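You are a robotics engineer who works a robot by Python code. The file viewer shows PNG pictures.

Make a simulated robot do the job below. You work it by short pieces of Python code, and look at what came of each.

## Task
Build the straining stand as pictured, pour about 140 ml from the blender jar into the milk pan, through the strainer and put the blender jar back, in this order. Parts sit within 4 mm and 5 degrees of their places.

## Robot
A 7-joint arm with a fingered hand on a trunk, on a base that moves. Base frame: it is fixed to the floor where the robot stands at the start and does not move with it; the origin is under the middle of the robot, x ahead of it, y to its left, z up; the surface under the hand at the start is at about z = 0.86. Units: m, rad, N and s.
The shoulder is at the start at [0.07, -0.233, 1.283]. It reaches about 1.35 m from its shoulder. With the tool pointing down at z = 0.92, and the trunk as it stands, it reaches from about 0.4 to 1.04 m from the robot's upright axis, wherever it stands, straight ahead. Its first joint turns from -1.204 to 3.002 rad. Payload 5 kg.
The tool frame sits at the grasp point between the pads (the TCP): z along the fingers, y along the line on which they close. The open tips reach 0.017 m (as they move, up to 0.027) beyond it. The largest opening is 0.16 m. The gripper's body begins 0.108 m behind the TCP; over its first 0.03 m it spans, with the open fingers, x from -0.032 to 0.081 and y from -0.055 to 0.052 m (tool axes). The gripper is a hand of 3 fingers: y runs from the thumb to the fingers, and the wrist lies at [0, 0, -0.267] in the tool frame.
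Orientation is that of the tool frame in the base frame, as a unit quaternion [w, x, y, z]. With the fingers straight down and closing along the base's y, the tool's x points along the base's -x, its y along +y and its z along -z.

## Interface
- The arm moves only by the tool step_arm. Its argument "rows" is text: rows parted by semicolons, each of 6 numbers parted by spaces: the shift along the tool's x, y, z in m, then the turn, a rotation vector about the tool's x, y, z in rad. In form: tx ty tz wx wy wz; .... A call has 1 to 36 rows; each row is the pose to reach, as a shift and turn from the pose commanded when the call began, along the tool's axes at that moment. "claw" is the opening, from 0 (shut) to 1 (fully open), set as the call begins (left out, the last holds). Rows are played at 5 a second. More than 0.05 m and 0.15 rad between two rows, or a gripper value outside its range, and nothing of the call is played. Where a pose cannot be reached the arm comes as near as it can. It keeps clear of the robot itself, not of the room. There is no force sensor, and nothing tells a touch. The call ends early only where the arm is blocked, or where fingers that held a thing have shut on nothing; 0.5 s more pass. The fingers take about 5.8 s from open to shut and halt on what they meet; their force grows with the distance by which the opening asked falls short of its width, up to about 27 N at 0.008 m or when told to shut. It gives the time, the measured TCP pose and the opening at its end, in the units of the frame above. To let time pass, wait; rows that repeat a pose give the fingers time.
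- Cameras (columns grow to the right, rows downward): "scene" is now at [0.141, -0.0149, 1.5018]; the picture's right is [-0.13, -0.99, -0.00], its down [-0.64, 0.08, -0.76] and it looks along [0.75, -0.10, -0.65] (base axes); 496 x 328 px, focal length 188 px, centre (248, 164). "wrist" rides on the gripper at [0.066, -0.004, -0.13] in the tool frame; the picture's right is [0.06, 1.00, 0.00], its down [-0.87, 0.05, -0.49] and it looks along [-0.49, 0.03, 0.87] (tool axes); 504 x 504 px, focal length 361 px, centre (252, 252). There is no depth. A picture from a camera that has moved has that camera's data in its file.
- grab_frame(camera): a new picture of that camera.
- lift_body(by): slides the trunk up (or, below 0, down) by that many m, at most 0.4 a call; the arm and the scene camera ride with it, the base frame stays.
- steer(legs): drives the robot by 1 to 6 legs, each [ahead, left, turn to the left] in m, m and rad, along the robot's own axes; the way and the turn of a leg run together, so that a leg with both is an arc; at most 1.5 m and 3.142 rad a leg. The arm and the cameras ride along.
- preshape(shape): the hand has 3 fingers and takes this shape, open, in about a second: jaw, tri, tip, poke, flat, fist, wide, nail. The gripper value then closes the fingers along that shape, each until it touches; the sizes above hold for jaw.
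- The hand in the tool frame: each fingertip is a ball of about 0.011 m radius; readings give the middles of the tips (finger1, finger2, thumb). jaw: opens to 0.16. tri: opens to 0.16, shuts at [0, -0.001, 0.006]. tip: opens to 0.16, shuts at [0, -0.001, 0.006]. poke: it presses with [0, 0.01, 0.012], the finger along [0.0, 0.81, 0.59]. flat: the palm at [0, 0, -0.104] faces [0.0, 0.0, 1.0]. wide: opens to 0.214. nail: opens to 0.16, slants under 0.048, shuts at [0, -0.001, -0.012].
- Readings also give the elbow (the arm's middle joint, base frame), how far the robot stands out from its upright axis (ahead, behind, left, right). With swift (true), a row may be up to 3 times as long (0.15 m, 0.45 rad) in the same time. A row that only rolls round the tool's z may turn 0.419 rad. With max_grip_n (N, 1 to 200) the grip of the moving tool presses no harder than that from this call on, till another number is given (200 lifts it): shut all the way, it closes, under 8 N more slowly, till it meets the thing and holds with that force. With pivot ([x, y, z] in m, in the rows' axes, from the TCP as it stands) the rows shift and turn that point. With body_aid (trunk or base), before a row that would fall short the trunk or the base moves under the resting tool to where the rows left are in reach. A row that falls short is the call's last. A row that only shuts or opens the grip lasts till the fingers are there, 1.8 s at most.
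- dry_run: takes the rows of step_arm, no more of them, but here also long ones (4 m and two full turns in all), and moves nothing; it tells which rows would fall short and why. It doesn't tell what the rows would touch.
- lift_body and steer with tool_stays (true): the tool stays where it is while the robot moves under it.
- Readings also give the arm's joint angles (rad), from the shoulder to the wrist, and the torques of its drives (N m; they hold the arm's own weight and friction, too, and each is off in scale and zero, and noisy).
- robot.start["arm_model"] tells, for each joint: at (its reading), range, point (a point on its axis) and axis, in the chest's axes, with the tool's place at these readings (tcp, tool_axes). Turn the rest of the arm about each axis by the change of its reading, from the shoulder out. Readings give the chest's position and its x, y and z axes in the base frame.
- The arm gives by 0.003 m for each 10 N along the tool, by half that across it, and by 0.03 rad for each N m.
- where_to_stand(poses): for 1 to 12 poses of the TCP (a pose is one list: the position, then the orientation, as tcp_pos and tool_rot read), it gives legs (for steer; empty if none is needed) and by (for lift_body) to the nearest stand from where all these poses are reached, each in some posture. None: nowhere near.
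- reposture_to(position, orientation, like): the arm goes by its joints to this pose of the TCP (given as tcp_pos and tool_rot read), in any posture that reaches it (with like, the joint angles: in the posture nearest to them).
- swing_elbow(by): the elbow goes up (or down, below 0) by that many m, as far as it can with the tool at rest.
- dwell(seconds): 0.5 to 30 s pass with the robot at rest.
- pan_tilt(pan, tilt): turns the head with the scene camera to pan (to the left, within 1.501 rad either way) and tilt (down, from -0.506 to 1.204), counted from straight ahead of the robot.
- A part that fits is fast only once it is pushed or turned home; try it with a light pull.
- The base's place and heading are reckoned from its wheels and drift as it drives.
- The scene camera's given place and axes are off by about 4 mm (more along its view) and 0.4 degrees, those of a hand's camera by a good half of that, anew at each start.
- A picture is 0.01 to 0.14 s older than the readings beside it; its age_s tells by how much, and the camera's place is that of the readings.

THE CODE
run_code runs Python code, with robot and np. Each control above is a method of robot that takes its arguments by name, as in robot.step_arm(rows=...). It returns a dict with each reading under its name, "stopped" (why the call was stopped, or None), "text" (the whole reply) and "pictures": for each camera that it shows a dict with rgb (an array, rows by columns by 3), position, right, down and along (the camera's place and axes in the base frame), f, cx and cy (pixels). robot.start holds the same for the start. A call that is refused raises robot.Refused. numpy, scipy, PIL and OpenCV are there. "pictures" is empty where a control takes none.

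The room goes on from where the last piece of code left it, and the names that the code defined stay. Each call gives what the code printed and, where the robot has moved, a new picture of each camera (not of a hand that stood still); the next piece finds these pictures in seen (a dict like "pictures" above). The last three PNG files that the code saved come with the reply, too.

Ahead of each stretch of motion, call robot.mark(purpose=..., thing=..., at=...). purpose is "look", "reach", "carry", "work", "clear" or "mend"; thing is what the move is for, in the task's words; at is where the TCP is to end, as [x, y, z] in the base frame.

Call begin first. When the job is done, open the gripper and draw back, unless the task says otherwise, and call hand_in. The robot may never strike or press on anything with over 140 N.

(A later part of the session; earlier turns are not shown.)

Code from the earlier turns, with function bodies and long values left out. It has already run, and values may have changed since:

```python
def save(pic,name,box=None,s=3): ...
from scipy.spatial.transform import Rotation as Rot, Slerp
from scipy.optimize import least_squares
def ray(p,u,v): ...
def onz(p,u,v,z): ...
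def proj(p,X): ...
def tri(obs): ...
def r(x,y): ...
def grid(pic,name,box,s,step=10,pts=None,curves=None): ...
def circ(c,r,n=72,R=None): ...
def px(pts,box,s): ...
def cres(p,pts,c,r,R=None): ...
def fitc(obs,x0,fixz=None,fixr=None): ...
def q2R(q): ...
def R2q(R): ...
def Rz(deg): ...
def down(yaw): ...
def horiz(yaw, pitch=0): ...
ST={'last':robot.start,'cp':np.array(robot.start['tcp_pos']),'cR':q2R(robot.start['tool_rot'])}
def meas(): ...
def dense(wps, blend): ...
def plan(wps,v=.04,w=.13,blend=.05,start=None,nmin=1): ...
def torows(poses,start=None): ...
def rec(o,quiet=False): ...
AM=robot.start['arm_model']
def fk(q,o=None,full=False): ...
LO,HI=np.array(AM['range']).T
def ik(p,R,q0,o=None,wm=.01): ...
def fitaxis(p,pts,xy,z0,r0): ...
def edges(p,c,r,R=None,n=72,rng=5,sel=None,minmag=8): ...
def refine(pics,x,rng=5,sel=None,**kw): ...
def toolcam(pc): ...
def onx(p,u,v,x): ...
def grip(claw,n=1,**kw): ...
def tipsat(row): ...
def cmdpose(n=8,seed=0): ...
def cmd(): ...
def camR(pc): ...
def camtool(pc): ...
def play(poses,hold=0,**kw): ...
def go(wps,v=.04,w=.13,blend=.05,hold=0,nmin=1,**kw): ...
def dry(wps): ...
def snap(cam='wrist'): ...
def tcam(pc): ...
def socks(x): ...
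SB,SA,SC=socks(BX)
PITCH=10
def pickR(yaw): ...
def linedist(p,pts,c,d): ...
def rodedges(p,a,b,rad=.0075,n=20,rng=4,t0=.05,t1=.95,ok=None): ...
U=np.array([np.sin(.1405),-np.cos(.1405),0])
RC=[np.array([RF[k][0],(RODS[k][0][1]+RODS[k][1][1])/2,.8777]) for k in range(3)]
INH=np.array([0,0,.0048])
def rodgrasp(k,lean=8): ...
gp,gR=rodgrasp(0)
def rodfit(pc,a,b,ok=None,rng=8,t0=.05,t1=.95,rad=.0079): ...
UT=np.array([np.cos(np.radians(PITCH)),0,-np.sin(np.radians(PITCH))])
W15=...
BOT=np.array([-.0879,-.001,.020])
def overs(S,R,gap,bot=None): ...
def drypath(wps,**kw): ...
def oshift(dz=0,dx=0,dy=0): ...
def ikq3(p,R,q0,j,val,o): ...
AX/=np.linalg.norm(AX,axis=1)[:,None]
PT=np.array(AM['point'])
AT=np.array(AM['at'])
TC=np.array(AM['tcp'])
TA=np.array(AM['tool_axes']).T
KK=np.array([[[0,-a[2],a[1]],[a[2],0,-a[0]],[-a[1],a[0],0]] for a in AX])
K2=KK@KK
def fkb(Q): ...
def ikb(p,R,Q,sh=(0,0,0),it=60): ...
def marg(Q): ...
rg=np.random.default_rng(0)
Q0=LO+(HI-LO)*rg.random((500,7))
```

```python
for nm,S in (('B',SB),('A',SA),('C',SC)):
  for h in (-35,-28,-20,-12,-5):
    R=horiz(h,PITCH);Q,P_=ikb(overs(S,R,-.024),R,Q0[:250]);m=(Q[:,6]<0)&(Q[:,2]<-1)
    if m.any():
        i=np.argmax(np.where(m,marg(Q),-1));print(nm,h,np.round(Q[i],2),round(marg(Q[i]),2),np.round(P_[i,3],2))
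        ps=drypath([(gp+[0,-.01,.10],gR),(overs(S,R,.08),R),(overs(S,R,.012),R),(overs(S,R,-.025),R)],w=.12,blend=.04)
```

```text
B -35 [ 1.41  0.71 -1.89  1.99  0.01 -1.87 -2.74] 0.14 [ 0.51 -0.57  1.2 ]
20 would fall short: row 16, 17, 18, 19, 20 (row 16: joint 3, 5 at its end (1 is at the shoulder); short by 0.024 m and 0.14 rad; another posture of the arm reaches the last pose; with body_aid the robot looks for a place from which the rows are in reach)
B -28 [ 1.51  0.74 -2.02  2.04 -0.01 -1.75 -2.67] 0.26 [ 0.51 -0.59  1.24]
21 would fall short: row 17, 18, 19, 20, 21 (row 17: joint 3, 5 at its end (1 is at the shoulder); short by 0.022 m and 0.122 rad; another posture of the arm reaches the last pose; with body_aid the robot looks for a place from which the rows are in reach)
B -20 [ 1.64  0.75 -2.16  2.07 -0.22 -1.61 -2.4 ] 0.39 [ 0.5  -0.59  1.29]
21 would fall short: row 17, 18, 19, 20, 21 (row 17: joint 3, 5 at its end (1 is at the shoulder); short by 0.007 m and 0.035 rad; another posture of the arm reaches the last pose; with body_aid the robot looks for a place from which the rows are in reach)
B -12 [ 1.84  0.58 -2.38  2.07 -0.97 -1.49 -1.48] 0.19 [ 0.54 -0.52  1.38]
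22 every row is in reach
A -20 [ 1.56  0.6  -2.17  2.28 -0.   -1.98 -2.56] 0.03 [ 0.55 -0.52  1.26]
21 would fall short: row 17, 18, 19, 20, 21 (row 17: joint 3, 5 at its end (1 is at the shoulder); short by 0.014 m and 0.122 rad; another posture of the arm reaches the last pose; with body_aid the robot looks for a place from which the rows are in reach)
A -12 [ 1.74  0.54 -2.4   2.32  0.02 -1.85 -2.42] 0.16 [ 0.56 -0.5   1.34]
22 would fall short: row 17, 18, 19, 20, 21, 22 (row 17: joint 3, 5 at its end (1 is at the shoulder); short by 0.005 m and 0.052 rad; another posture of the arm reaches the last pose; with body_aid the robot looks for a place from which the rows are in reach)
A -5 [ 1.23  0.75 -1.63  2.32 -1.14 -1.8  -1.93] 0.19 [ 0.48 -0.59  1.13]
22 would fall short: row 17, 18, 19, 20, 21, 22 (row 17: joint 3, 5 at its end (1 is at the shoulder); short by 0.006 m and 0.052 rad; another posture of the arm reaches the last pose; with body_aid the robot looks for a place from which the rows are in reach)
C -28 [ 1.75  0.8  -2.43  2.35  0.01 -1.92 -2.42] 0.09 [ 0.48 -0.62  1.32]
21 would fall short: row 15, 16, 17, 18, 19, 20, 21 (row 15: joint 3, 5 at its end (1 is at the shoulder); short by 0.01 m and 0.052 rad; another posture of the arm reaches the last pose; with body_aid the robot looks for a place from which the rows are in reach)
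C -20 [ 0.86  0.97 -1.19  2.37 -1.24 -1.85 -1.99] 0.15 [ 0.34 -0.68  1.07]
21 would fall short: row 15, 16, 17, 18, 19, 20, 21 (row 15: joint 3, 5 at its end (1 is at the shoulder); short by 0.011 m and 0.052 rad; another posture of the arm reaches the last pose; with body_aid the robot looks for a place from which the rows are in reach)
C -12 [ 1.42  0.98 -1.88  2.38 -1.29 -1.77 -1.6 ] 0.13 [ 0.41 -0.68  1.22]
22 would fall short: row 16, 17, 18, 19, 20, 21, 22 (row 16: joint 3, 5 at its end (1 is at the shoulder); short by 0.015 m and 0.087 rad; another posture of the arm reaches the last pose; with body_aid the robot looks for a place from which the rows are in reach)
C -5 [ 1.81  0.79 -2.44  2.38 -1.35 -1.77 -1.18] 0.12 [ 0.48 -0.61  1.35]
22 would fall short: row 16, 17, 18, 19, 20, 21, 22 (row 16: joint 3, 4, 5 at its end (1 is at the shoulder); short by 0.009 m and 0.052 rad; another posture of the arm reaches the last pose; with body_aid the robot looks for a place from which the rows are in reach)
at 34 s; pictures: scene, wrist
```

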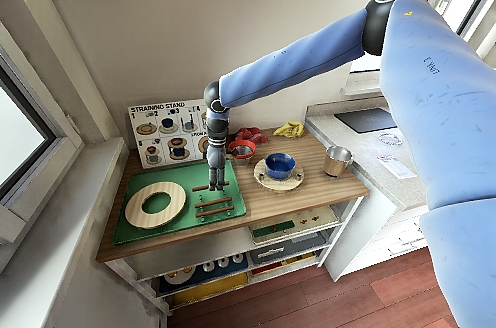

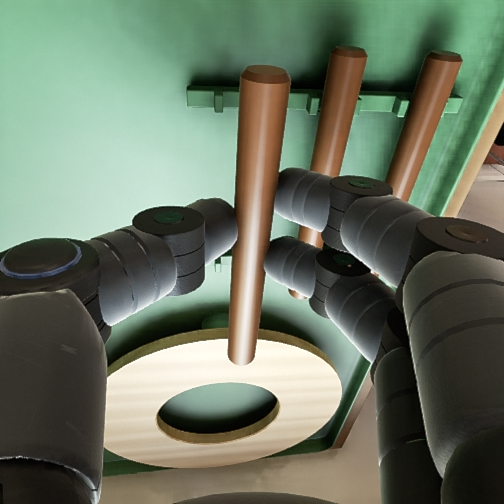

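```python
def tilted(h,pit): return horiz(h,pit)
def dq(ps):
    o=robot.dry_run(rows=torows(ps,cmd())); t=o['text'].split('\n')[0]
    return 'OK' if t.startswith('every') else t[t.find('(row'):t.find('(row')+34]
for nm,S in (('B',SB),('A',SA),('C',SC)):
  for h in (-20,-12,-4,4):
    R=horiz(h,PITCH);res=[]
    for vh,vp in ((None,None),(-30,65),(h,55),(h+12,45)):
        mid=[] if vh is None else [((gp+overs(S,R,.08))/2+[0,0,.09],horiz(vh,vp))]
        ps=plan([(gp+[0,-.01,.10],gR)]+mid+[(overs(S,R,.08),R),(overs(S,R,-.025),R)],start=cmd(),w=.12,blend=.06)
        res.append((len(ps),dq(ps)))
    print(nm,h,res)
```

```text
B -20 [(21, '(row 18: joint 3, 5 at its end (1 '), (22, '(row 19: joint 3, 5 at its end (1 '), (23, '(row 20: joint 3, 5 at its end (1 '), (24, '(row 21: joint 3, 5 at its end (1 ')]
B -12 [(22, 'OK'), (23, '(row 22: joint 3, 5 at its end (1 '), (24, 'OK'), (25, 'OK')]
B -4 [(22, '(row 19: joint 3 at its end (1 is '), (23, '(row 21: joint 3, 7 at its end (1 '), (25, '(row 23: joint 3, 7 at its end (1 '), (25, '(row 23: joint 3, 7 at its end (1 ')]
B 4 [(23, '(row 20: joint 3, 7 at its end (1 '), (24, '(row 21: joint 3, 7 at its end (1 '), (26, '(row 23: joint 3, 7 at its end (1 '), (26, '(row 24: joint 3, 7 at its end (1 ')]
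A -20 [(21, '(row 17: joint 3, 5 at its end (1 '), (22, '(row 18: joint 3, 5 at its end (1 '), (23, '(row 19: joint 3, 5 at its end (1 '), (24, '(row 20: joint 3, 5 at its end (1 ')]
A -12 [(22, '(row 18: joint 3, 5 at its end (1 '), (23, '(row 19: joint 3, 5 at its end (1 '), (24, '(row 20: joint 3, 5 at its end (1 '), (25, '(row 21: joint 3, 5 at its end (1 ')]
A -4 [(22, '(row 17: joint 3, 5 at its end (1 '), (23, '(row 19: joint 3, 5 at its end (1 '), (25, '(row 21: joint 3, 5 at its end (1 '), (25, '(row 21: joint 3, 5 at its end (1 ')]
A 4 [(23, '(row 18: joint 3, 5 at its end (1 '), (24, '(row 20: joint 3, 5 at its end (1 '), (26, '(row 23: joint 3, 5 at its end (1 '), (26, "(row 22: the arm can't take that p")]
C -20 [(21, '(row 15: joint 3, 5 at its end (1 '), (22, '(row 17: joint 3, 5 at its end (1 '), (23, '(row 18: joint 3, 5 at its end (1 '), (24, '(row 19: joint 3, 4, 5 at its end ')]
C -12 [(22, '(row 16: joint 3, 5 at its end (1 '), (23, '(row 18: joint 3, 4, 5 at its end '), (24, '(row 19: joint 3, 4, 5 at its end '), (25, '(row 21: joint 3, 4, 5 at its end ')]
C -4 [(22, '(row 17: joint 3, 4, 5 at its end '), (23, '(row 19: joint 3, 4, 5 at its end '), (25, '(row 21: joint 4 at its end (1 is '), (26, '(row 21: joint 3, 4 at its end (1 ')]
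C 4 [(23, '(row 18: joint 4 at its end (1 is '), (24, '(row 20: joint 4 at its end (1 is '), (26, '(row 22: joint 4, 7 at its end (1 '), (26, '(row 22: joint 4, 7 at its end (1 ')]
at 34 s; pictures: scene, wrist
```

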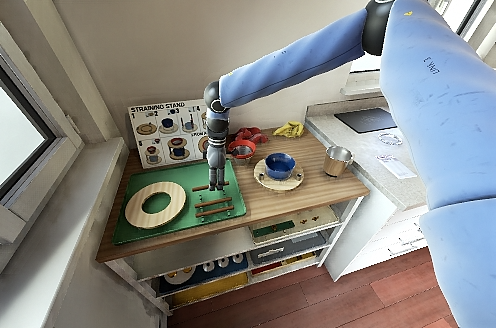

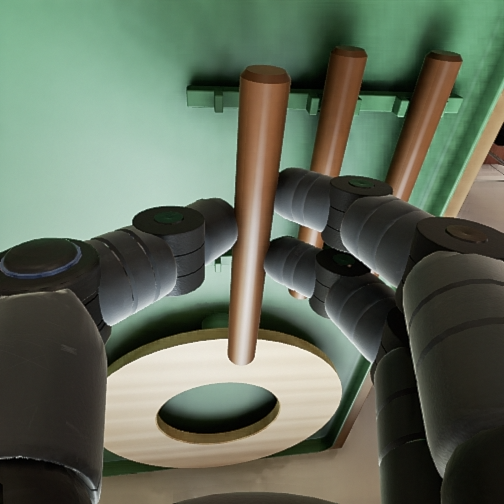

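```python
qn=np.array(ST['last']['joint angles'])
for k in (1,2):
    R=pickR(-82);Q,P_=ikb(RC[k]-.015*U+[0,0,.006],R,Q0[:300]);m=(Q[:,6]>0)&(Q[:,2]<-1)
    if m.any(): i=np.argmax(np.where(m,marg(Q),-1));print('pick-82',k,np.round(Q[i],2),round(marg(Q[i]),2))
def jpath(qa,qb,n=11):
    Q=qa+(qb-qa)*np.linspace(0,1,n)[:,None];out=[]
    for q in Q:
        p,R,pts=fk(q,full=True);p=p+[.006,-.002,-.002];out.append(np.r_[p,p+R.apply(BOT),pts[3]])
    return np.array(out)
for nm,S in (('B',SB),('A',SA),('C',SC)):
  for h in (-20,-12,-5,5,15,25,40):
    R=horiz(h,PITCH);Q,P_=ikb(overs(S,R,-.01),R,Q0[:400])
    for nn,m in (('-',(Q[:,6]<0)),('+',(Q[:,6]>0))):
        m=m&(Q[:,2]<-1)&(P_[:,3,2]>1.1)&(Q[:,0]>0)
        if m.any():
            i=np.argmax(np.where(m,marg(Q)-.02*np.linalg.norm(Q-qn,axis=1),-1));J=fkb(Q[i:i+1])[2][0]
            print(nm,h,nn,np.round(Q[i],2),round(marg(Q[i]),2),np.round(P_[i,3],2),'dist',round(np.linalg.norm(Q[i]-qn),2),'sv',round(np.linalg.svd(J)[1][-1],3))
```

```text
B -20 - [ 1.65  0.77 -2.15  2.09 -0.17 -1.61 -2.47] 0.4 [ 0.5  -0.6   1.29] dist 3.24 sv 0.053
B -12 - [ 1.82  0.59 -2.31  2.08 -1.17 -1.48 -1.35] 0.26 [ 0.54 -0.52  1.38] dist 2.31 sv 0.026
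B -12 + [ 1.18  0.81 -1.82  2.06  1.43 -1.22  2.02] 0.04 [ 0.45 -0.61  1.11] dist 3.75 sv 0.036
B -5 + [ 1.46  0.89 -2.14  2.1   1.03 -1.16  2.57] 0.42 [ 0.44 -0.65  1.22] dist 3.81 sv 0.041
B 5 + [ 0.97  1.05 -1.46  2.11  0.52 -0.88  2.62] 0.38 [ 0.33 -0.7   1.11] dist 3.69 sv 0.072
B 15 + [ 0.82  1.11 -1.23  2.09  0.27 -0.64  2.72] 0.28 [ 0.28 -0.72  1.1 ] dist 3.69 sv 0.101
B 25 + [ 0.74  1.14 -1.09  2.04  0.1  -0.39  2.77] 0.24 [ 0.26 -0.73  1.1 ] dist 3.68 sv 0.13
B 40 + [ 0.77  1.17 -1.06  1.93 -0.05 -0.02  2.79] 0.21 [ 0.26 -0.74  1.12] dist 3.59 sv 0.167
A -20 - [ 1.53  0.63 -2.09  2.29 -0.05 -1.98 -2.58] 0.03 [ 0.54 -0.54  1.24] dist 3.6 sv 0.094
A -12 - [ 1.69  0.61 -2.28  2.33 -0.1  -1.85 -2.43] 0.16 [ 0.55 -0.53  1.31] dist 3.39 sv 0.074
A -5 - [ 1.15  0.76 -1.51  2.34 -1.19 -1.79 -1.98] 0.17 [ 0.47 -0.59  1.11] dist 3.12 sv 0.054
A 5 - [ 1.72  0.6  -2.22  2.36 -1.25 -1.69 -1.38] 0.16 [ 0.55 -0.53  1.33] dist 2.55 sv 0.044
A 15 + [ 1.49  0.88 -2.35  2.35  1.21 -0.92  2.36] 0.17 [ 0.45 -0.65  1.22] dist 3.69 sv 0.055
A 25 + [ 1.57  1.01 -2.36  2.32  0.84 -0.7   2.63] 0.19 [ 0.39 -0.69  1.26] dist 3.62 sv 0.078
A 40 + [ 1.14  1.22 -1.69  2.25  0.29 -0.31  2.73] 0.27 [ 0.28 -0.75  1.18] dist 3.5 sv 0.125
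C -20 - [ 1.02  1.01 -1.37  2.39 -1.06 -1.82 -2.06] 0.13 [ 0.35 -0.69  1.12] dist 3.3 sv 0.057
C -12 - [ 1.34  1.01 -1.74  2.4  -1.34 -1.75 -1.63] 0.11 [ 0.39 -0.69  1.2 ] dist 2.9 sv 0.047
C -5 - [ 1.83  0.8  -2.42  2.4  -1.36 -1.74 -1.19] 0.11 [ 0.47 -0.62  1.36] dist 2.58 sv 0.049
C -5 + [ 0.91  1.11 -1.72  2.4   1.39 -0.95  1.95] 0.08 [ 0.29 -0.72  1.1 ] dist 3.74 sv 0.05
C 5 + [ 1.53  1.18 -2.42  2.38  1.14 -0.81  2.42] 0.13 [ 0.3  -0.74  1.25] dist 3.72 sv 0.057
C 15 + [ 1.57  1.34 -2.35  2.35  0.75 -0.59  2.64] 0.17 [ 0.23 -0.77  1.26] dist 3.64 sv 0.078
C 25 + [ 1.64  1.42 -2.34  2.29  0.54 -0.34  2.74] 0.23 [ 0.18 -0.78  1.26] dist 3.58 sv 0.099
C 40 + [ 0.49  1.48 -1.01  2.17  0.2   0.03  2.78] 0.23 [ 0.13 -0.79  1.22] dist 3.86 sv 0.154
at 34 s; pictures: none, as the robot has not moved
```

```python
def post(p,R,like,n=1):
    Q,P_=ikb(p,R,np.array([like],float),it=100); return Q[0],P_[0,3]
def swing(pa,Ra,qa,pb,Rb,qb,zup,ts=(.25,.5,.75)):
    w=[]
    for t in ts:
        R=fk(qa+(qb-qa)*t)[1]; p=pa+(pb-pa)*t; p[2]=max(p[2],zup); w.append((p,R))
    return w
for nm,S in (('B',SB),('A',SA),('C',SC)):
  for h in (25,35,45):
    R=horiz(h,PITCH);pb=overs(S,R,.075);qb,el=post(pb,R,[1.4,1.1,-1.9,2,.3,-.2,2.75]);print(nm,h,np.round(qb,2),np.round(el,2))
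    pa=gp+[0,-.01,.11]
    ps=plan([(pa,gR)]+swing(pa,gR,qn,pb,R,qb,1.05)+[(pb,R),(overs(S,R,-.025),R)],start=cmd(),w=.14,blend=.06);print('   ',len(ps),dq(ps[:36]))
    if nm=='B' and h==35: print(np.round(jpath(qn,qb),2))
```

```text
B 25 [ 1.47  1.22 -1.82  2.1   0.18 -0.45  3.  ] [ 0.3  -0.75  1.25]
    35 (row 26: joint 3, 7 at its end (1 
B 35 [ 1.49  1.24 -1.82  2.03  0.13 -0.19  3.  ] [ 0.29 -0.75  1.26]
    34 (row 26: joint 3, 7 at its end (1 
[[ 0.69  0.05  0.94  0.68  0.14  0.93  0.58 -0.36  1.47]
 [ 0.7   0.06  0.93  0.72  0.15  0.94  0.58 -0.41  1.44]
 [ 0.72  0.06  0.94  0.77  0.14  0.95  0.57 -0.46  1.41]
 [ 0.74  0.06  0.94  0.82  0.11  0.96  0.55 -0.51  1.38]
 [ 0.77  0.04  0.96  0.86  0.06  0.96  0.53 -0.55  1.36]
 [ 0.79  0.01  0.97  0.88  0.01  0.96  0.5  -0.6   1.33]
 [ 0.82 -0.02  0.99  0.9  -0.05  0.96  0.46 -0.64  1.31]
 [ 0.84 -0.07  1.01  0.9  -0.11  0.96  0.42 -0.67  1.29]
 [ 0.86 -0.12  1.03  0.9  -0.16  0.96  0.38 -0.7   1.27]
 [ 0.87 -0.19  1.05  0.89 -0.21  0.97  0.34 -0.73  1.26]
 [ 0.88 -0.26  1.07  0.88 -0.26  0.98  0.29 -0.75  1.26]]
B 45 [ 1.54  1.24 -1.86  1.94  0.11  0.07  3.  ] [ 0.29 -0.75  1.26]
    33 (row 26: joint 3, 7 at its end (1 
A 25 [ 1.39  1.17 -1.86  2.41  0.39 -0.77  2.78] [ 0.32 -0.74  1.23]
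    35 (row 26: joint 7 at its end (1 is 
A 35 [ 1.45  1.23 -1.87  2.35  0.25 -0.5   2.87] [ 0.29 -0.75  1.24]
    34 (row 26: joint 7 at its end (1 is 
A 45 [ 1.49  1.27 -1.88  2.28  0.16 -0.23  2.91] [ 0.27 -0.76  1.25]
    33 (row 26: joint 3, 7 at its end (1 
C 25 [ 1.45  1.53 -1.89  2.37  0.25 -0.38  2.87] [ 0.13 -0.79  1.26]
    35 (row 26: joint 3, 7 at its end (1 
C 35 [ 1.49  1.55 -1.89  2.29  0.16 -0.12  2.9 ] [ 0.12 -0.79  1.27]
    34 (row 26: joint 3, 7 at its end (1 
C 45 [ 1.53  1.55 -1.9   2.2   0.09  0.13  2.9 ] [ 0.12 -0.79  1.27]
    33 (row 26: joint 3, 7 at its end (1
at 34 s; pictures: scene, wrist
```

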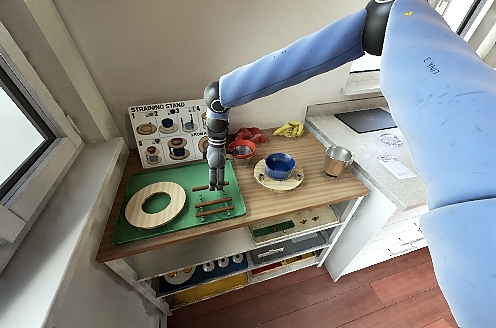

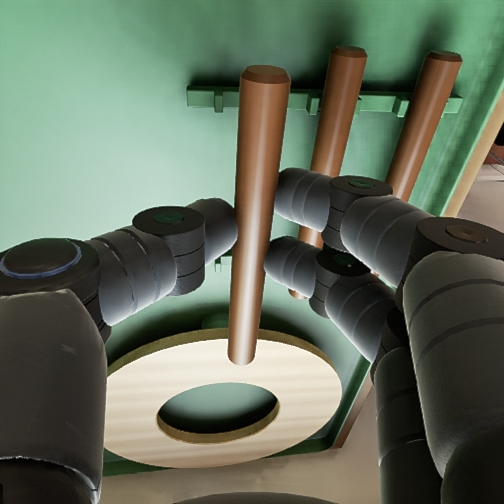

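```python
for dz in (.15,.22):
  for nm,S in (('B',SB),('A',SA),('C',SC)):
    for h in (25,40):
      R=horiz(h,PITCH)
      for like in ([1.6,1.0,-2.45,2,.6,-.2,2.6],[.9,1.1,-1.4,2,.2,-.2,2.6]):
        out=[]
        for gap in (.06,-.024):
            Q,P_=ikb(overs(S,R,gap),R,np.array([like]),(0,0,dz),100); out.append((np.round(Q[0],2),np.round(P_[0,3],2)) if len(Q) else None)
        print(dz,nm,h,*out)
  for nm,p,R,like in (('rod3',*rodgrasp(2),qn),('ring',[.66,.2,.89],down(8),[1.9,0,-2,1.6,-1.1,.3,1.5]),('str',[.905,-.085,.946],down(0),[1.9,.27,-2.2,1.4,-1.1,.4,1.1])):
    Q,P_=ikb(p,R,np.array([like]),(0,0,dz),100);print(nm,np.round(Q,2))
```

```text
0.15 B 25 (array([ 1.55,  1.02, -2.34,  1.94,  0.67, -0.41,  2.92]), array([ 0.39, -0.7 ,  1.4 ])) (array([ 1.4 ,  0.95, -2.33,  1.82,  0.79, -0.37,  2.9 ]), array([ 0.41, -0.67,  1.35]))
0.15 B 25 (array([ 0.84,  1.12, -1.37,  1.96,  0.31, -0.33,  2.72]), array([ 0.28, -0.72,  1.25])) (array([ 0.76,  1.05, -1.41,  1.84,  0.41, -0.25,  2.66]), array([ 0.29, -0.7 ,  1.21]))
0.15 B 40 (array([ 1.61,  1.04, -2.38,  1.83,  0.6 , -0.05,  2.99]), array([ 0.38, -0.7 ,  1.42])) (array([ 1.46,  0.96, -2.37,  1.71,  0.71, -0.02,  2.97]), array([ 0.41, -0.68,  1.37]))
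0.15 B 40 (array([ 0.9 ,  1.15, -1.39,  1.85,  0.16,  0.02,  2.77]), array([ 0.28, -0.73,  1.27])) (array([ 0.83,  1.08, -1.42,  1.74,  0.25,  0.09,  2.71]), array([ 0.29, -0.71,  1.24]))
0.15 A 25 (array([ 1.39,  0.96, -2.32,  2.22,  0.95, -0.62,  2.54]), array([ 0.4 , -0.68,  1.35])) (array([ 1.26,  0.89, -2.33,  2.09,  1.05, -0.55,  2.53]), array([ 0.42, -0.65,  1.29]))
0.15 A 25 (array([ 0.7 ,  1.07, -1.42,  2.23,  0.55, -0.56,  2.43]), array([ 0.27, -0.71,  1.21])) (array([ 0.63,  1.01, -1.47,  2.11,  0.64, -0.44,  2.38]), array([ 0.27, -0.69,  1.17]))
0.15 A 40 (array([ 1.53,  1.04, -2.4 ,  2.14,  0.71, -0.29,  2.73]), array([ 0.38, -0.7 ,  1.39])) (array([ 1.38,  0.96, -2.4 ,  2.02,  0.83, -0.24,  2.69]), array([ 0.4 , -0.68,  1.34]))
0.15 A 40 (array([ 0.8 ,  1.16, -1.43,  2.16,  0.3 , -0.24,  2.6 ]), array([ 0.26, -0.73,  1.26])) (array([ 0.71,  1.09, -1.48,  2.04,  0.39, -0.15,  2.53]), array([ 0.26, -0.71,  1.21]))
0.15 C 25 (array([ 1.55,  1.29, -2.46,  2.19,  0.77, -0.3 ,  2.69]), array([ 0.25, -0.77,  1.4 ])) (array([ 1.37,  1.18, -2.45,  2.06,  0.94, -0.27,  2.67]), array([ 0.3 , -0.74,  1.36]))
0.15 C 25 (array([ 0.67,  1.38, -1.43,  2.19,  0.52, -0.27,  2.62]), array([ 0.16, -0.78,  1.32])) (array([ 0.59,  1.29, -1.47,  2.07,  0.61, -0.19,  2.57]), array([ 0.18, -0.76,  1.27]))
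0.15 C 40 (array([ 1.68,  1.33, -2.52,  2.08,  0.59,  0.04,  2.78]), array([ 0.23, -0.77,  1.42])) (array([ 1.48,  1.21, -2.5 ,  1.95,  0.77,  0.06,  2.77]), array([ 0.29, -0.75,  1.38]))
0.15 C 40 (array([ 0.75,  1.42, -1.44,  2.09,  0.34,  0.07,  2.7 ]), array([ 0.16, -0.78,  1.35])) (array([ 0.67,  1.33, -1.47,  1.97,  0.42,  0.13,  2.64]), array([ 0.18, -0.77,  1.3 ]))
rod3 [[ 1.7   0.28 -2.21  1.91 -0.81  0.1  -0.13]]
ring [[ 1.69 -0.07 -2.12  1.62 -1.    0.09  1.54]]
str [[ 1.75  0.25 -2.23  1.32 -1.    0.32  1.11]]
0.22 B 25 (array([ 1.43,  0.96, -2.33,  1.84,  0.77, -0.38,  2.9 ]), array([ 0.41, -0.68,  1.43])) (array([ 1.29,  0.88, -2.32,  1.7 ,  0.87, -0.34,  2.9 ]), array([ 0.43, -0.65,  1.37]))
0.22 B 25 (array([ 0.77,  1.07, -1.4 ,  1.86,  0.39, -0.27,  2.67]), array([ 0.29, -0.71,  1.29])) (array([ 0.7 ,  0.99, -1.43,  1.73,  0.48, -0.18,  2.64]), array([ 0.29, -0.68,  1.25]))
0.22 B 40 (array([ 1.48,  0.98, -2.38,  1.73,  0.7 , -0.03,  2.97]), array([ 0.4 , -0.68,  1.45])) (array([ 1.34,  0.9 , -2.36,  1.59,  0.8 , -0.  ,  2.98]), array([ 0.43, -0.65,  1.39]))
0.22 B 40 (array([ 0.84,  1.1 , -1.42,  1.76,  0.24,  0.07,  2.72]), array([ 0.29, -0.71,  1.31])) (array([ 0.77,  1.02, -1.45,  1.63,  0.32,  0.15,  2.68]), array([ 0.3 , -0.69,  1.27]))
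0.22 A 25 (array([ 1.28,  0.91, -2.32,  2.11,  1.03, -0.56,  2.53]), array([ 0.42, -0.66,  1.37])) (array([ 1.16,  0.83, -2.33,  1.96,  1.1 , -0.5 ,  2.55]), array([ 0.43, -0.63,  1.32]))
0.22 A 25 (array([ 0.64,  1.02, -1.46,  2.13,  0.62, -0.46,  2.39]), array([ 0.27, -0.69,  1.24])) (array([ 0.58,  0.96, -1.49,  1.99,  0.69, -0.35,  2.37]), array([ 0.27, -0.67,  1.21]))
0.22 A 40 (array([ 1.41,  0.97, -2.4 ,  2.04,  0.81, -0.25,  2.7 ]), array([ 0.4 , -0.68,  1.42])) (array([ 1.27,  0.89, -2.4 ,  1.9 ,  0.91, -0.2 ,  2.7 ]), array([ 0.42, -0.65,  1.37]))
0.22 A 40 (array([ 0.73,  1.11, -1.47,  2.06,  0.38, -0.17,  2.54]), array([ 0.26, -0.72,  1.29])) (array([ 0.66,  1.03, -1.51,  1.92,  0.45, -0.08,  2.5 ]), array([ 0.27, -0.7 ,  1.25]))
0.22 C 25 (array([ 1.4 ,  1.2 , -2.45,  2.08,  0.91, -0.27,  2.67]), array([ 0.29, -0.75,  1.43])) (array([ 1.24,  1.08, -2.43,  1.93,  1.04, -0.24,  2.69]), array([ 0.33, -0.72,  1.38]))
0.22 C 25 (array([ 0.61,  1.3 , -1.46,  2.09,  0.6 , -0.2 ,  2.58]), array([ 0.18, -0.76,  1.35])) (array([ 0.54,  1.21, -1.5 ,  1.95,  0.67, -0.13,  2.55]), array([ 0.19, -0.74,  1.3 ]))
0.22 C 40 (array([ 1.51,  1.23, -2.51,  1.98,  0.74,  0.06,  2.77]), array([ 0.28, -0.75,  1.46])) (array([ 1.33,  1.11, -2.48,  1.83,  0.89,  0.07,  2.78]), array([ 0.32, -0.73,  1.41]))
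0.22 C 40 (array([ 0.69,  1.34, -1.47,  1.99,  0.41,  0.12,  2.65]), array([ 0.18, -0.77,  1.38])) (array([ 0.62,  1.25, -1.5 ,  1.86,  0.49,  0.18,  2.61]), array([ 0.2 , -0.75,  1.33]))
rod3 [[ 1.61  0.25 -2.25  1.83 -0.76  0.05 -0.18]]
ring [[ 1.6  -0.1  -2.18  1.54 -0.96  0.04  1.5 ]]
str [[ 1.67  0.23 -2.26  1.26 -0.95  0.28  1.09]]
at 34 s; pictures: none, as the robot has not moved
```

```python
robot.mark(purpose='carry',thing='first rod',at=[SB[0]-.005,SB[1],.972])
o=rec(robot.lift_body(by=.15))
ST['cp'],ST['cR']=cmdpose();print(cmd()[0],o['chest position'])
W16=snap();S16=snap('scene')
pa,Ra=cmd();qn=np.array(o['joint angles'])
for nm,S in (('B',SB),('A',SA),('C',SC)):
  for h in (10,18,25,35):
    R=horiz(h,PITCH);pb=overs(S,R,.06);qb,el=post(pb,R,[1.5,1.0,-2.4,2,.7,-.4,2.75])
    ps=plan(swing(pa,Ra,qn,pb,R,qb,1.05)+[(pb,R),(overs(S,R,-.025),R)],start=cmd(),w=.14,blend=.06);print(nm,h,np.round(qb,2),np.round(el,2),len(ps),dq(ps[:36]))
grid(S16,'a.png',(290,150,380,220),12,10)
```

```text
# 17 stopped: None | t 36.7 pos [0.6888, 0.0525, 1.0833] rot [-0.005, 0.746, -0.657, -0.111] w 0.0125
  q [1.951, 0.293, -2.1, 1.822, -0.934, 0.419, -0.157] tau [48.53, 0.84, 11.53, -1.1, 0.9, 0.41, -0.14] elbow [0.5846, -0.3622, 1.6181]
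  tips [[0.0151, 0.0163, 0.0054], [-0.0148, 0.0162, 0.0056], [0.0001, -0.0164, 0.005]]
[0.6873 0.0535 1.0831] [0.007, -0.0031, 1.4338]
  cam-tcp minus cmd mm [ 0.3 -1.2 -0.1] deg [0.01 0.16 0.1 ]
B 10 [ 1.46  0.95 -2.27  2.    0.83 -0.77  2.8 ] [ 0.42 -0.67  1.37] 35 (row 25: joint 3, 7 at its end (1 
B 18 [ 1.51  0.99 -2.31  1.98  0.74 -0.58  2.88] [ 0.4  -0.69  1.39] 34 (row 25: joint 3, 7 at its end (1 
B 25 [ 1.55  1.02 -2.34  1.94  0.68 -0.41  2.92] [ 0.39 -0.7   1.4 ] 33 (row 24: joint 3, 7 at its end (1 
B 35 [ 1.59  1.04 -2.38  1.87  0.62 -0.17  2.96] [ 0.38 -0.7   1.41] 33 (row 25: joint 3, 7 at its end (1 
A 10 [ 1.21  0.81 -2.2   2.24  1.42 -0.88  2.14] [ 0.45 -0.62  1.27] 34 (row 25: joint 3, 5 at its end (1 
A 18 [ 1.31  0.9  -2.28  2.24  1.14 -0.75  2.39] [ 0.42 -0.66  1.31] 33 (row 24: joint 3 at its end (1 is 
A 25 [ 1.39  0.96 -2.33  2.22  0.96 -0.62  2.54] [ 0.41 -0.68  1.35] 33 (row 25: joint 3, 7 at its end (1 
A 35 [ 1.49  1.02 -2.39  2.17  0.78 -0.4   2.68] [ 0.39 -0.7   1.38] 32 (row 25: joint 3, 7 at its end (1 
C 10 [ 1.37  1.17 -2.38  2.26  1.1  -0.63  2.48] [ 0.3  -0.74  1.36] 34 (row 24: joint 3, 7 at its end (1 
C 18 [ 1.47  1.25 -2.43  2.23  0.91 -0.46  2.61] [ 0.27 -0.76  1.38] 34 (row 25: joint 7 at its end (1 is 
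C 25 [ 1.54  1.29 -2.46  2.19  0.78 -0.3   2.68] [ 0.25 -0.77  1.4 ] 33 (row 25: joint 3, 7 at its end (1 
C 35 [ 1.63  1.33 -2.5   2.12  0.64 -0.07  2.75] [ 0.23 -0.77  1.41] 32 (row 24: joint 3, 7 at its end (1
at 37 s; pictures: scene, wrist, a.png
```

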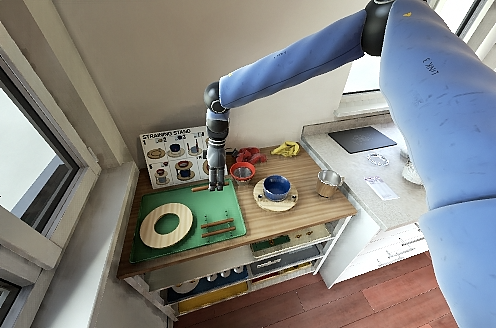

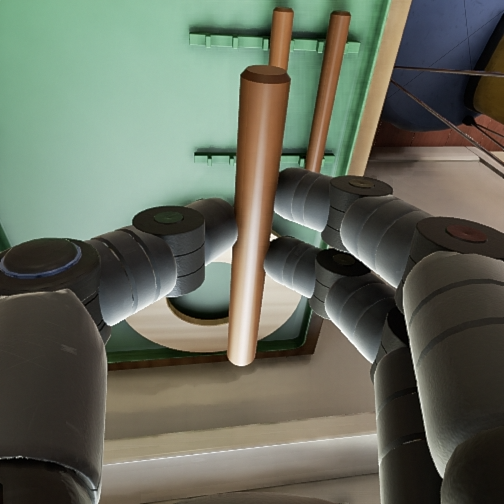

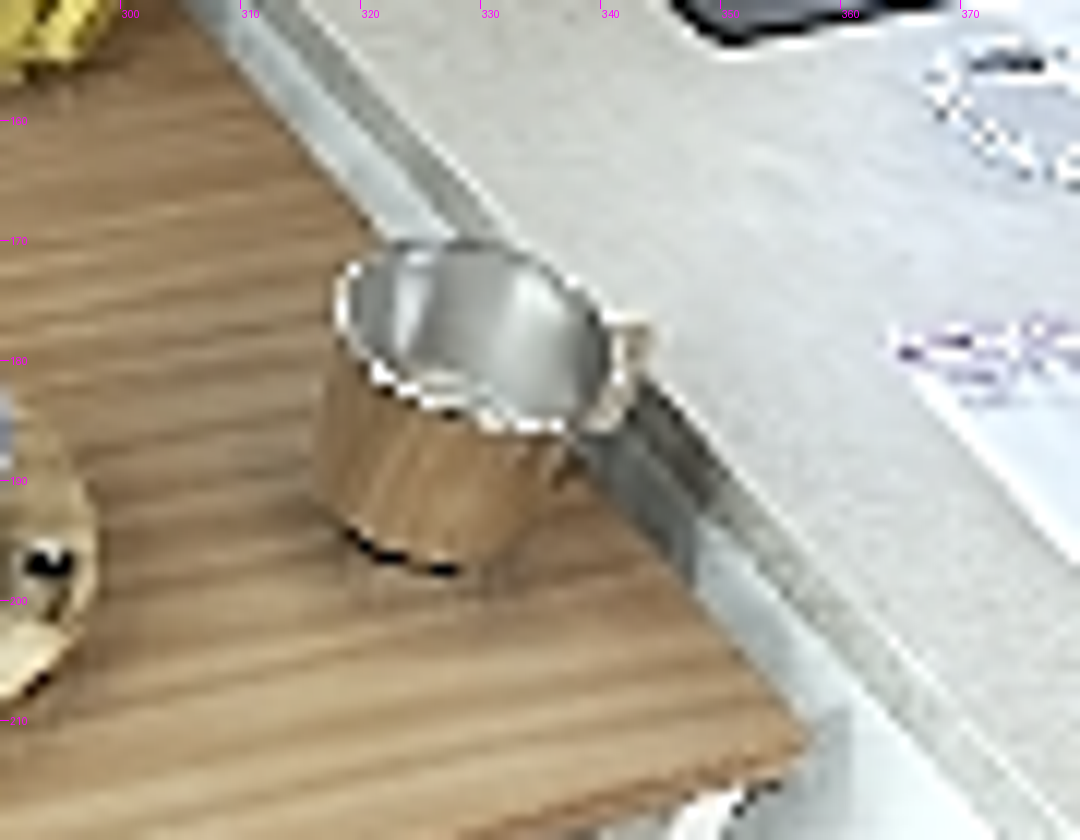

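```python
HB=30
RB=horiz(HB,PITCH);pb=overs(SB,RB,.05);qb,el=post(pb,RB,[1.1,1.1,-1.65,1.9,.35,-.25,2.75]);print(qb,el,pb)
print(np.round(jpath(qn,qb,21),3))
```

```text
[ 1.06    1.1329 -1.6655  1.9091  0.3732 -0.221   2.7892] [ 0.3074 -0.7257  1.298 ] [ 0.877  -0.2643  1.0464]
[[ 0.69   0.053  1.084  0.678  0.142  1.079  0.587 -0.364  1.619]
 [ 0.693  0.067  1.073  0.695  0.157  1.075  0.589 -0.386  1.595]
 [ 0.697  0.079  1.065  0.714  0.168  1.072  0.589 -0.409  1.57 ]
 [ 0.703  0.09   1.058  0.735  0.173  1.071  0.587 -0.431  1.546]
 [ 0.71   0.097  1.054  0.756  0.173  1.07   0.583 -0.452  1.522]
 [ 0.718  0.102  1.052  0.778  0.168  1.068  0.577 -0.474  1.498]
 [ 0.729  0.104  1.05   0.8    0.157  1.065  0.569 -0.494  1.475]
 [ 0.741  0.102  1.05   0.821  0.142  1.061  0.559 -0.515  1.453]
 [ 0.754  0.097  1.05   0.84   0.122  1.056  0.547 -0.535  1.432]
 [ 0.768  0.087  1.051  0.857  0.098  1.049  0.534 -0.554  1.412]
 [ 0.782  0.074  1.051  0.872  0.071  1.04   0.518 -0.573  1.393]
 [ 0.797  0.056  1.052  0.883  0.041  1.03   0.502 -0.592  1.376]
 [ 0.812  0.034  1.052  0.892  0.01   1.019  0.484 -0.609  1.36 ]
 [ 0.826  0.008  1.052  0.898 -0.023  1.008  0.465 -0.626  1.345]
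 [ 0.839 -0.021  1.052  0.901 -0.057  0.997  0.444 -0.643  1.333]
 [ 0.851 -0.054  1.051  0.902 -0.09   0.986  0.423 -0.659  1.322]
 [ 0.861 -0.091  1.05   0.9   -0.125  0.976  0.401 -0.674  1.313]
 [ 0.869 -0.131  1.049  0.897 -0.159  0.968  0.378 -0.688  1.306]
 [ 0.875 -0.173  1.048  0.892 -0.193  0.961  0.355 -0.701  1.302]
 [ 0.877 -0.218  1.047  0.887 -0.227  0.958  0.331 -0.714  1.299]
 [ 0.877 -0.264  1.046  0.88  -0.261  0.956  0.307 -0.726  1.298]]
at 37 s; pictures: none, as the robot has not moved
```

```python
pb=overs(SB,RB,.075);qb,el=post(pb,RB,qb);print(qb)
o=rec(robot.reposture_to(position=[float(x) for x in pb],orientation=[float(x) for x in R2q(RB)],like=[float(x) for x in qb]));print(o['text'])
ST['cp'],ST['cR']=cmdpose();print(cmd()[0]-pb,np.degrees((cmd()[1]*RB.inv()).as_rotvec()))
W17=snap()
ps=plan([(overs(SB,RB,.015),RB)],start=cmd(),v=.02);r_=dq(ps);print(r_)
if r_=='OK' and not o['stopped']:
    o=play(ps);W18=snap();S18=snap('scene')
save(W17,'a.png',None,2)
```

```text
[ 1.0882  1.1519 -1.6536  1.9391  0.3375 -0.2382  2.8071]
# 18 stopped: None | t 44.4 pos [0.8774, -0.2633, 1.0721] rot [-0.167, 0.739, 0.198, 0.622] w 0.0125
  q [1.018, 1.147, -1.552, 1.939, 0.297, -0.239, 2.787] tau [30.14, 14.85, 13.41, 9.64, 4.24, 0.44, -0.08] elbow [0.2965, -0.7294, 1.2948]
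  tips [[0.0151, 0.0163, 0.0054], [-0.0148, 0.0162, 0.0056], [-0.0002, -0.017, 0.0037]]
clock: 44.4
tcp_pos: [0.8774, -0.2633, 1.0721]
tool_rot: [-0.167, 0.739, 0.198, 0.622]
gripper_width: 0.0125
shape: jaw
fingertips: [[0.0151, 0.0163, 0.0054], [-0.0148, 0.0162, 0.0056], [-0.0002, -0.017, 0.0037]]
joint angles: [1.018, 1.147, -1.552, 1.939, 0.297, -0.239, 2.787]
joint torques: [30.14, 14.85, 13.41, 9.64, 4.24, 0.44, -0.08]
elbow: [0.2965, -0.7294, 1.2948]
trunk travel left (down, up): [-0.823, 0.117]
robot x, y, heading: [0.0022, 0.002, 0.004]
stands out: [0.906, 0.28, 0.28, 0.822]
chest position: [0.0059, -0.007, 1.4335]
chest axes: [[1.0, 0.0, -0.0035], [0.0, 1.0, 0.0053], [0.0035, -0.0053, 1.0]]
head pan, tilt: [-0.129, 0.703]
[ 0.0004  0.0004 -0.0001] [-0.0021  0.0023 -0.0013]
  cam-tcp minus cmd mm [ 0.4 -1.7  0.8] deg [ 0.05 -0.14 -0.1 ]
OK
# 19 stopped: None | t 46.0 pos [0.8765, -0.2645, 1.0099] rot [-0.167, 0.739, 0.198, 0.622] w 0.0125
  q [0.953, 1.101, -1.583, 1.862, 0.38, -0.192, 2.744] tau [31.84, 16.55, 12.83, 9.02, 3.84, 0.69, 0.01] elbow [0.3055, -0.7194, 1.2678]
  tips [[0.0151, 0.0163, 0.0054], [-0.0148, 0.0162, 0.0056], [-0.0002, -0.017, 0.0037]]
  rows 5 err mm [-0.5 -0.2 -1.5] deg [ 0.12 -0.14  0.02]
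  cam-tcp minus cmd mm [-1.1 -2.5 -0. ] deg [ 0.09 -0.04 -0.03]
at 46 s; pictures: scene, wrist, a.png
```

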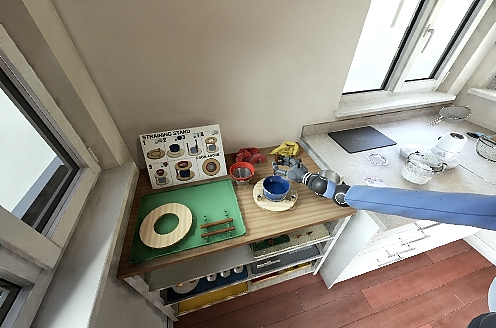

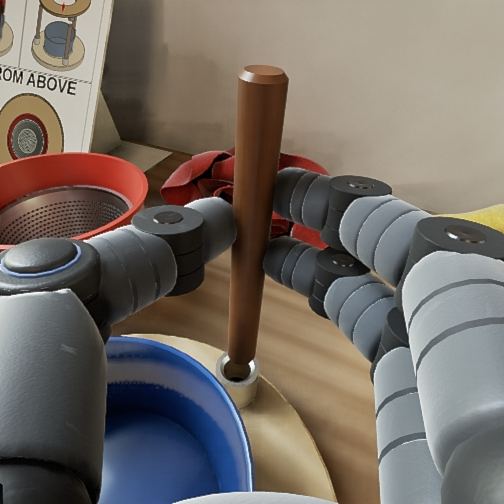

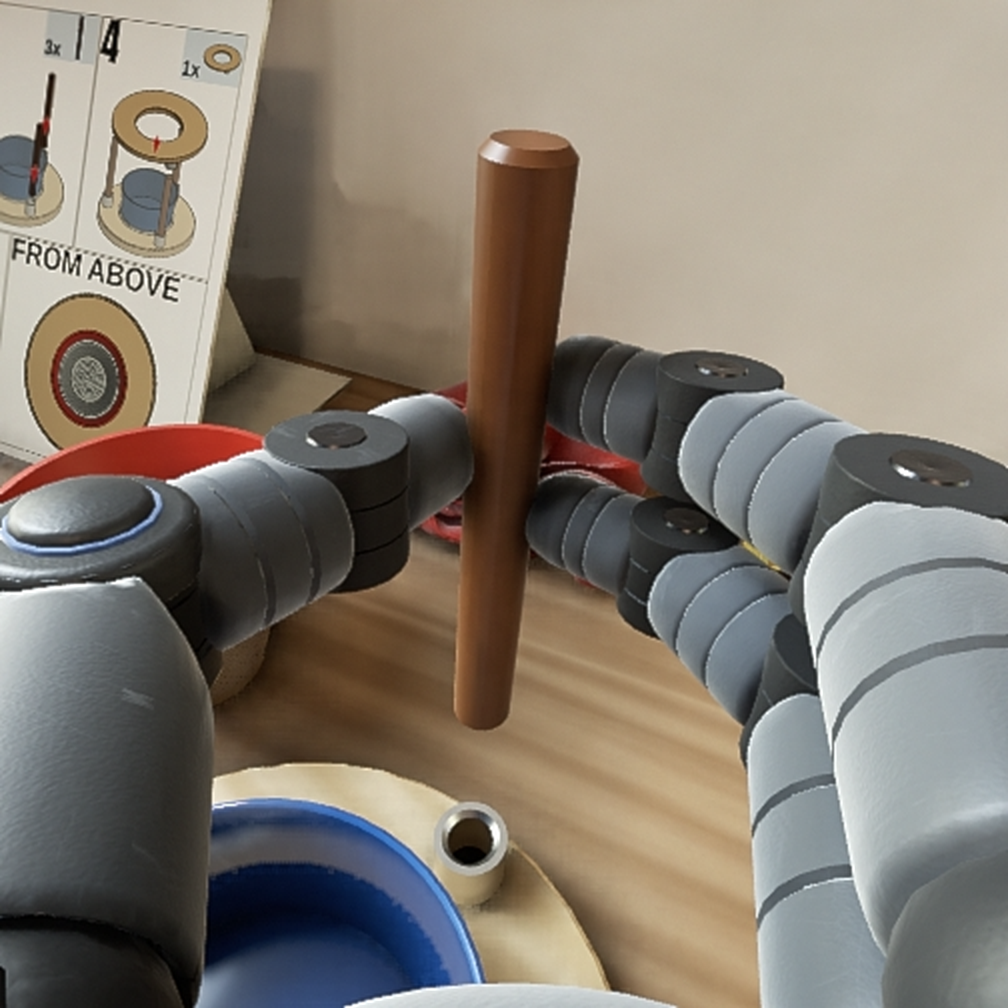

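```python
def rodin(pc):
    T=tcam(pc); a,b,e,n=rodfit(T,INH-.089*UT,INH+.061*UT,ok=lambda t,q:not(165<q[1]<285) and q[1]<348,t0=.02,t1=.96); return a,b,e,n
for pc in (W15,W16,W17,W18): print(rodin(pc))
for pc in (W17,W18):
    print(refine([pc],np.r_[SB,.013],rng=4,fixz=.9064)[:2],refine([pc],np.r_[SB,.013],rng=4,fixr=.013)[:2])
def toworld(pc,X):
    p,R=camtool(pc);return p+R.apply(X)
b=toworld(W18,BOT)
grid(W18,'a.png',(195,320,285,415),11,10,curves=[circ(SB,.013,24),circ(b+[0,0,.002],.0079,16)])
grid(W17,'b.png',(195,335,285,460),9,10,curves=[circ(SB,.013,24),circ(toworld(W17,BOT)+[0,0,.002],.0079,16)])
grid(W17,'c.png',(225,55,305,115),12,10)
```

```text
(array([-0.0876, -0.0011,  0.0205]), array([ 0.06  ,  0.0003, -0.0062]), np.float64(0.13526736209584606), 42)
(array([-0.0877, -0.0012,  0.0198]), array([ 0.06  ,  0.0003, -0.0062]), np.float64(0.10025858029216392), 41)
(array([-0.0878, -0.0016,  0.0193]), array([ 0.0603,  0.    , -0.0048]), np.float64(0.16393023214530608), 42)
(array([-0.0862, -0.0004,  0.0281]), array([ 0.0601, -0.0003, -0.0054]), np.float64(0.1169102803760761), 44)
(array([ 0.8804, -0.2618,  0.9064,  0.0117]), np.float64(0.47)) (array([ 0.8925, -0.2551,  0.8775,  0.013 ]), np.float64(0.47))
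(array([ 0.8796, -0.2601,  0.9064,  0.0125]), np.float64(0.76)) (array([ 0.8841, -0.2574,  0.8982,  0.013 ]), np.float64(0.76))
at 46 s; pictures: a.png, b.png, c.png
```

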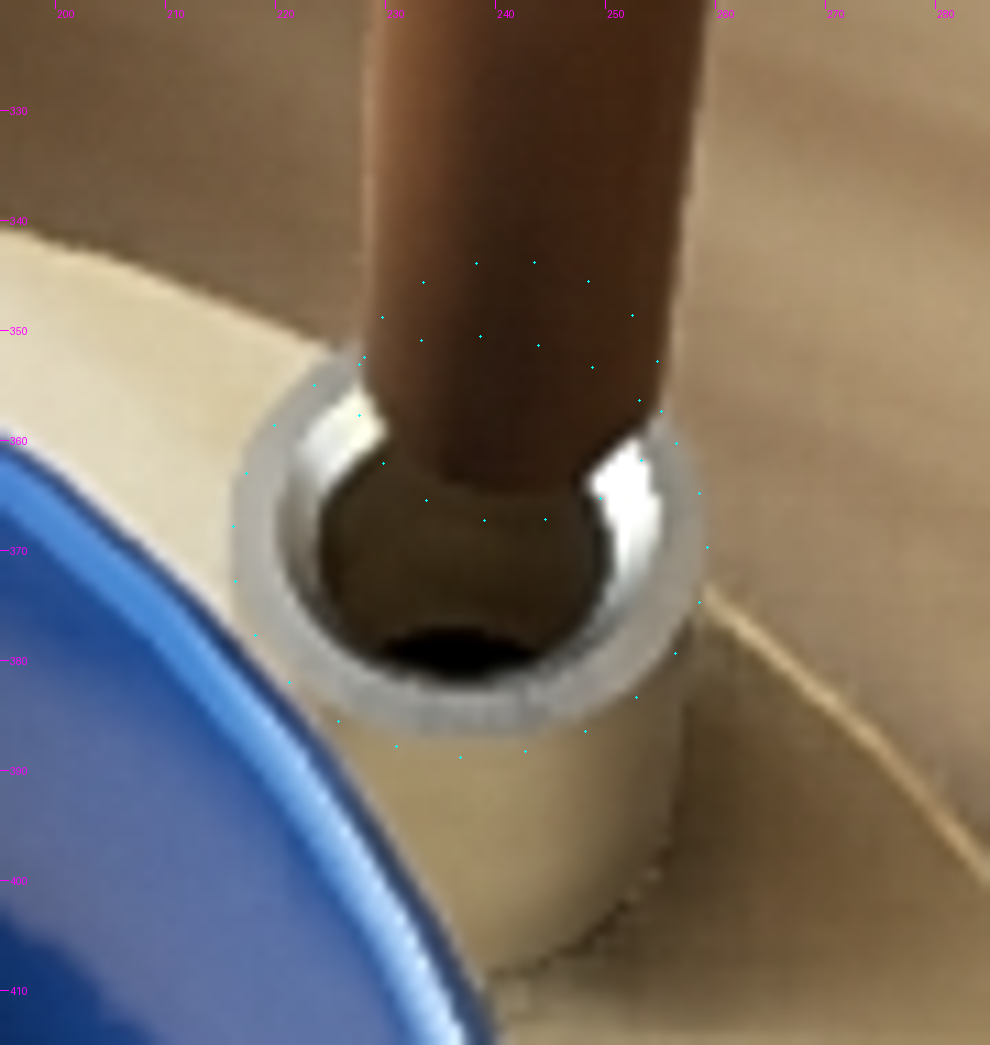

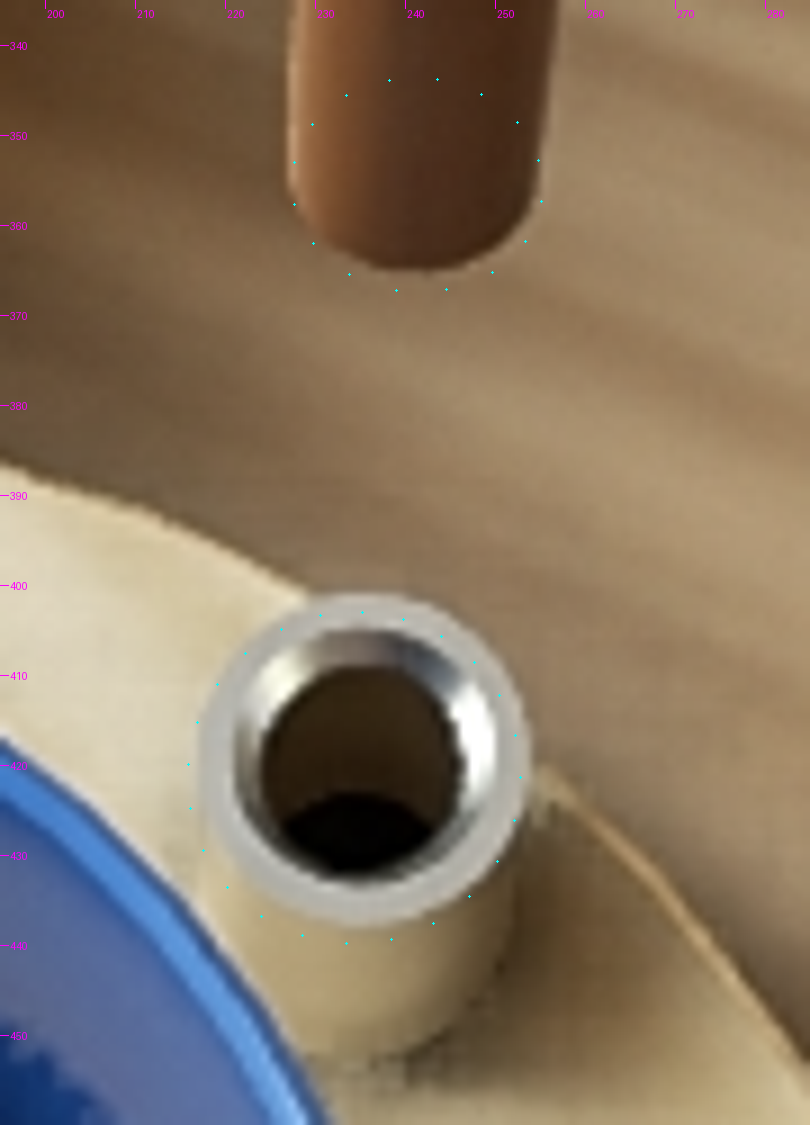

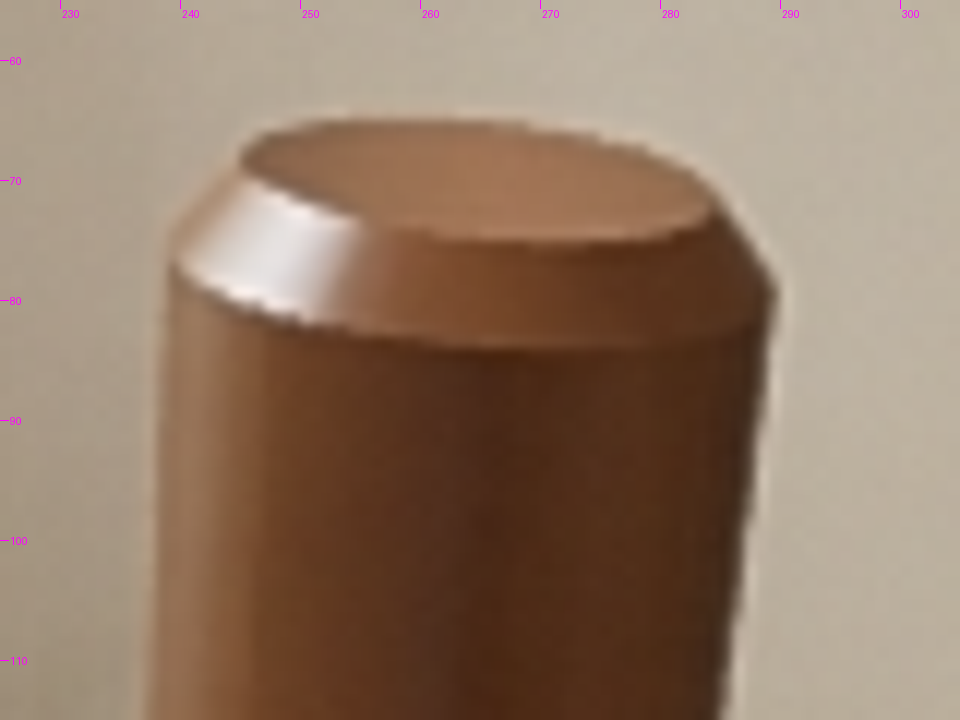

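```python
def upright(R,u):
    w=R.apply(u/np.linalg.norm(u)); ax=np.cross(w,[0,0,1.]); return Rot.from_rotvec(ax)*R
def hv(h): return np.array([np.cos(np.radians(h)),np.sin(np.radians(h)),0])
cp,cR=cmd(); b0=cp+cR.apply(BOT)
R1=upright(cR,np.array([.1481,.0014,-.0256]))
b1=b0+.0015*hv(HB)+.0014*hv(HB+90)
def atb(b,z,R): return np.r_[b[:2],z]-R.apply(BOT)
robot.mark(purpose='work',thing='first rod',at=list(atb(b1,.8825,R1)))
o=go([(atb(b1,.911,R1),R1),(atb(b1,.894,R1),R1)],v=.006,blend=.005)
W19=snap();print(rodin(W19))
grid(W19,'a.png',(195,300,285,395),10,10,curves=[circ(SB,.013,24)])
```

```text
# 20 stopped: None | t 47.6 pos [0.8775, -0.2625, 0.9844] rot [-0.163, 0.738, 0.201, 0.623] w 0.0125
  q [0.922, 1.075, -1.583, 1.826, 0.408, -0.175, 2.716] tau [31.89, 17.81, 11.95, 9.36, 3.94, 0.74, -0.13] elbow [0.3096, -0.7081, 1.2522]
  tips [[0.0151, 0.0163, 0.0054], [-0.0148, 0.0162, 0.0056], [-0.0002, -0.017, 0.0037]]
  rows 7 err mm [ 0.6 -0.8  0.4] deg [-0.03 -0.01 -0.  ]
  cam-tcp minus cmd mm [ 0.7 -2.2  0.4] deg [-0.04  0.01  0.04]
(array([-0.087 , -0.0011,  0.024 ]), array([ 0.0603,  0.    , -0.0047]), np.float64(0.21225533841567543), 43)
at 48 s; pictures: scene, wrist, a.png
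```

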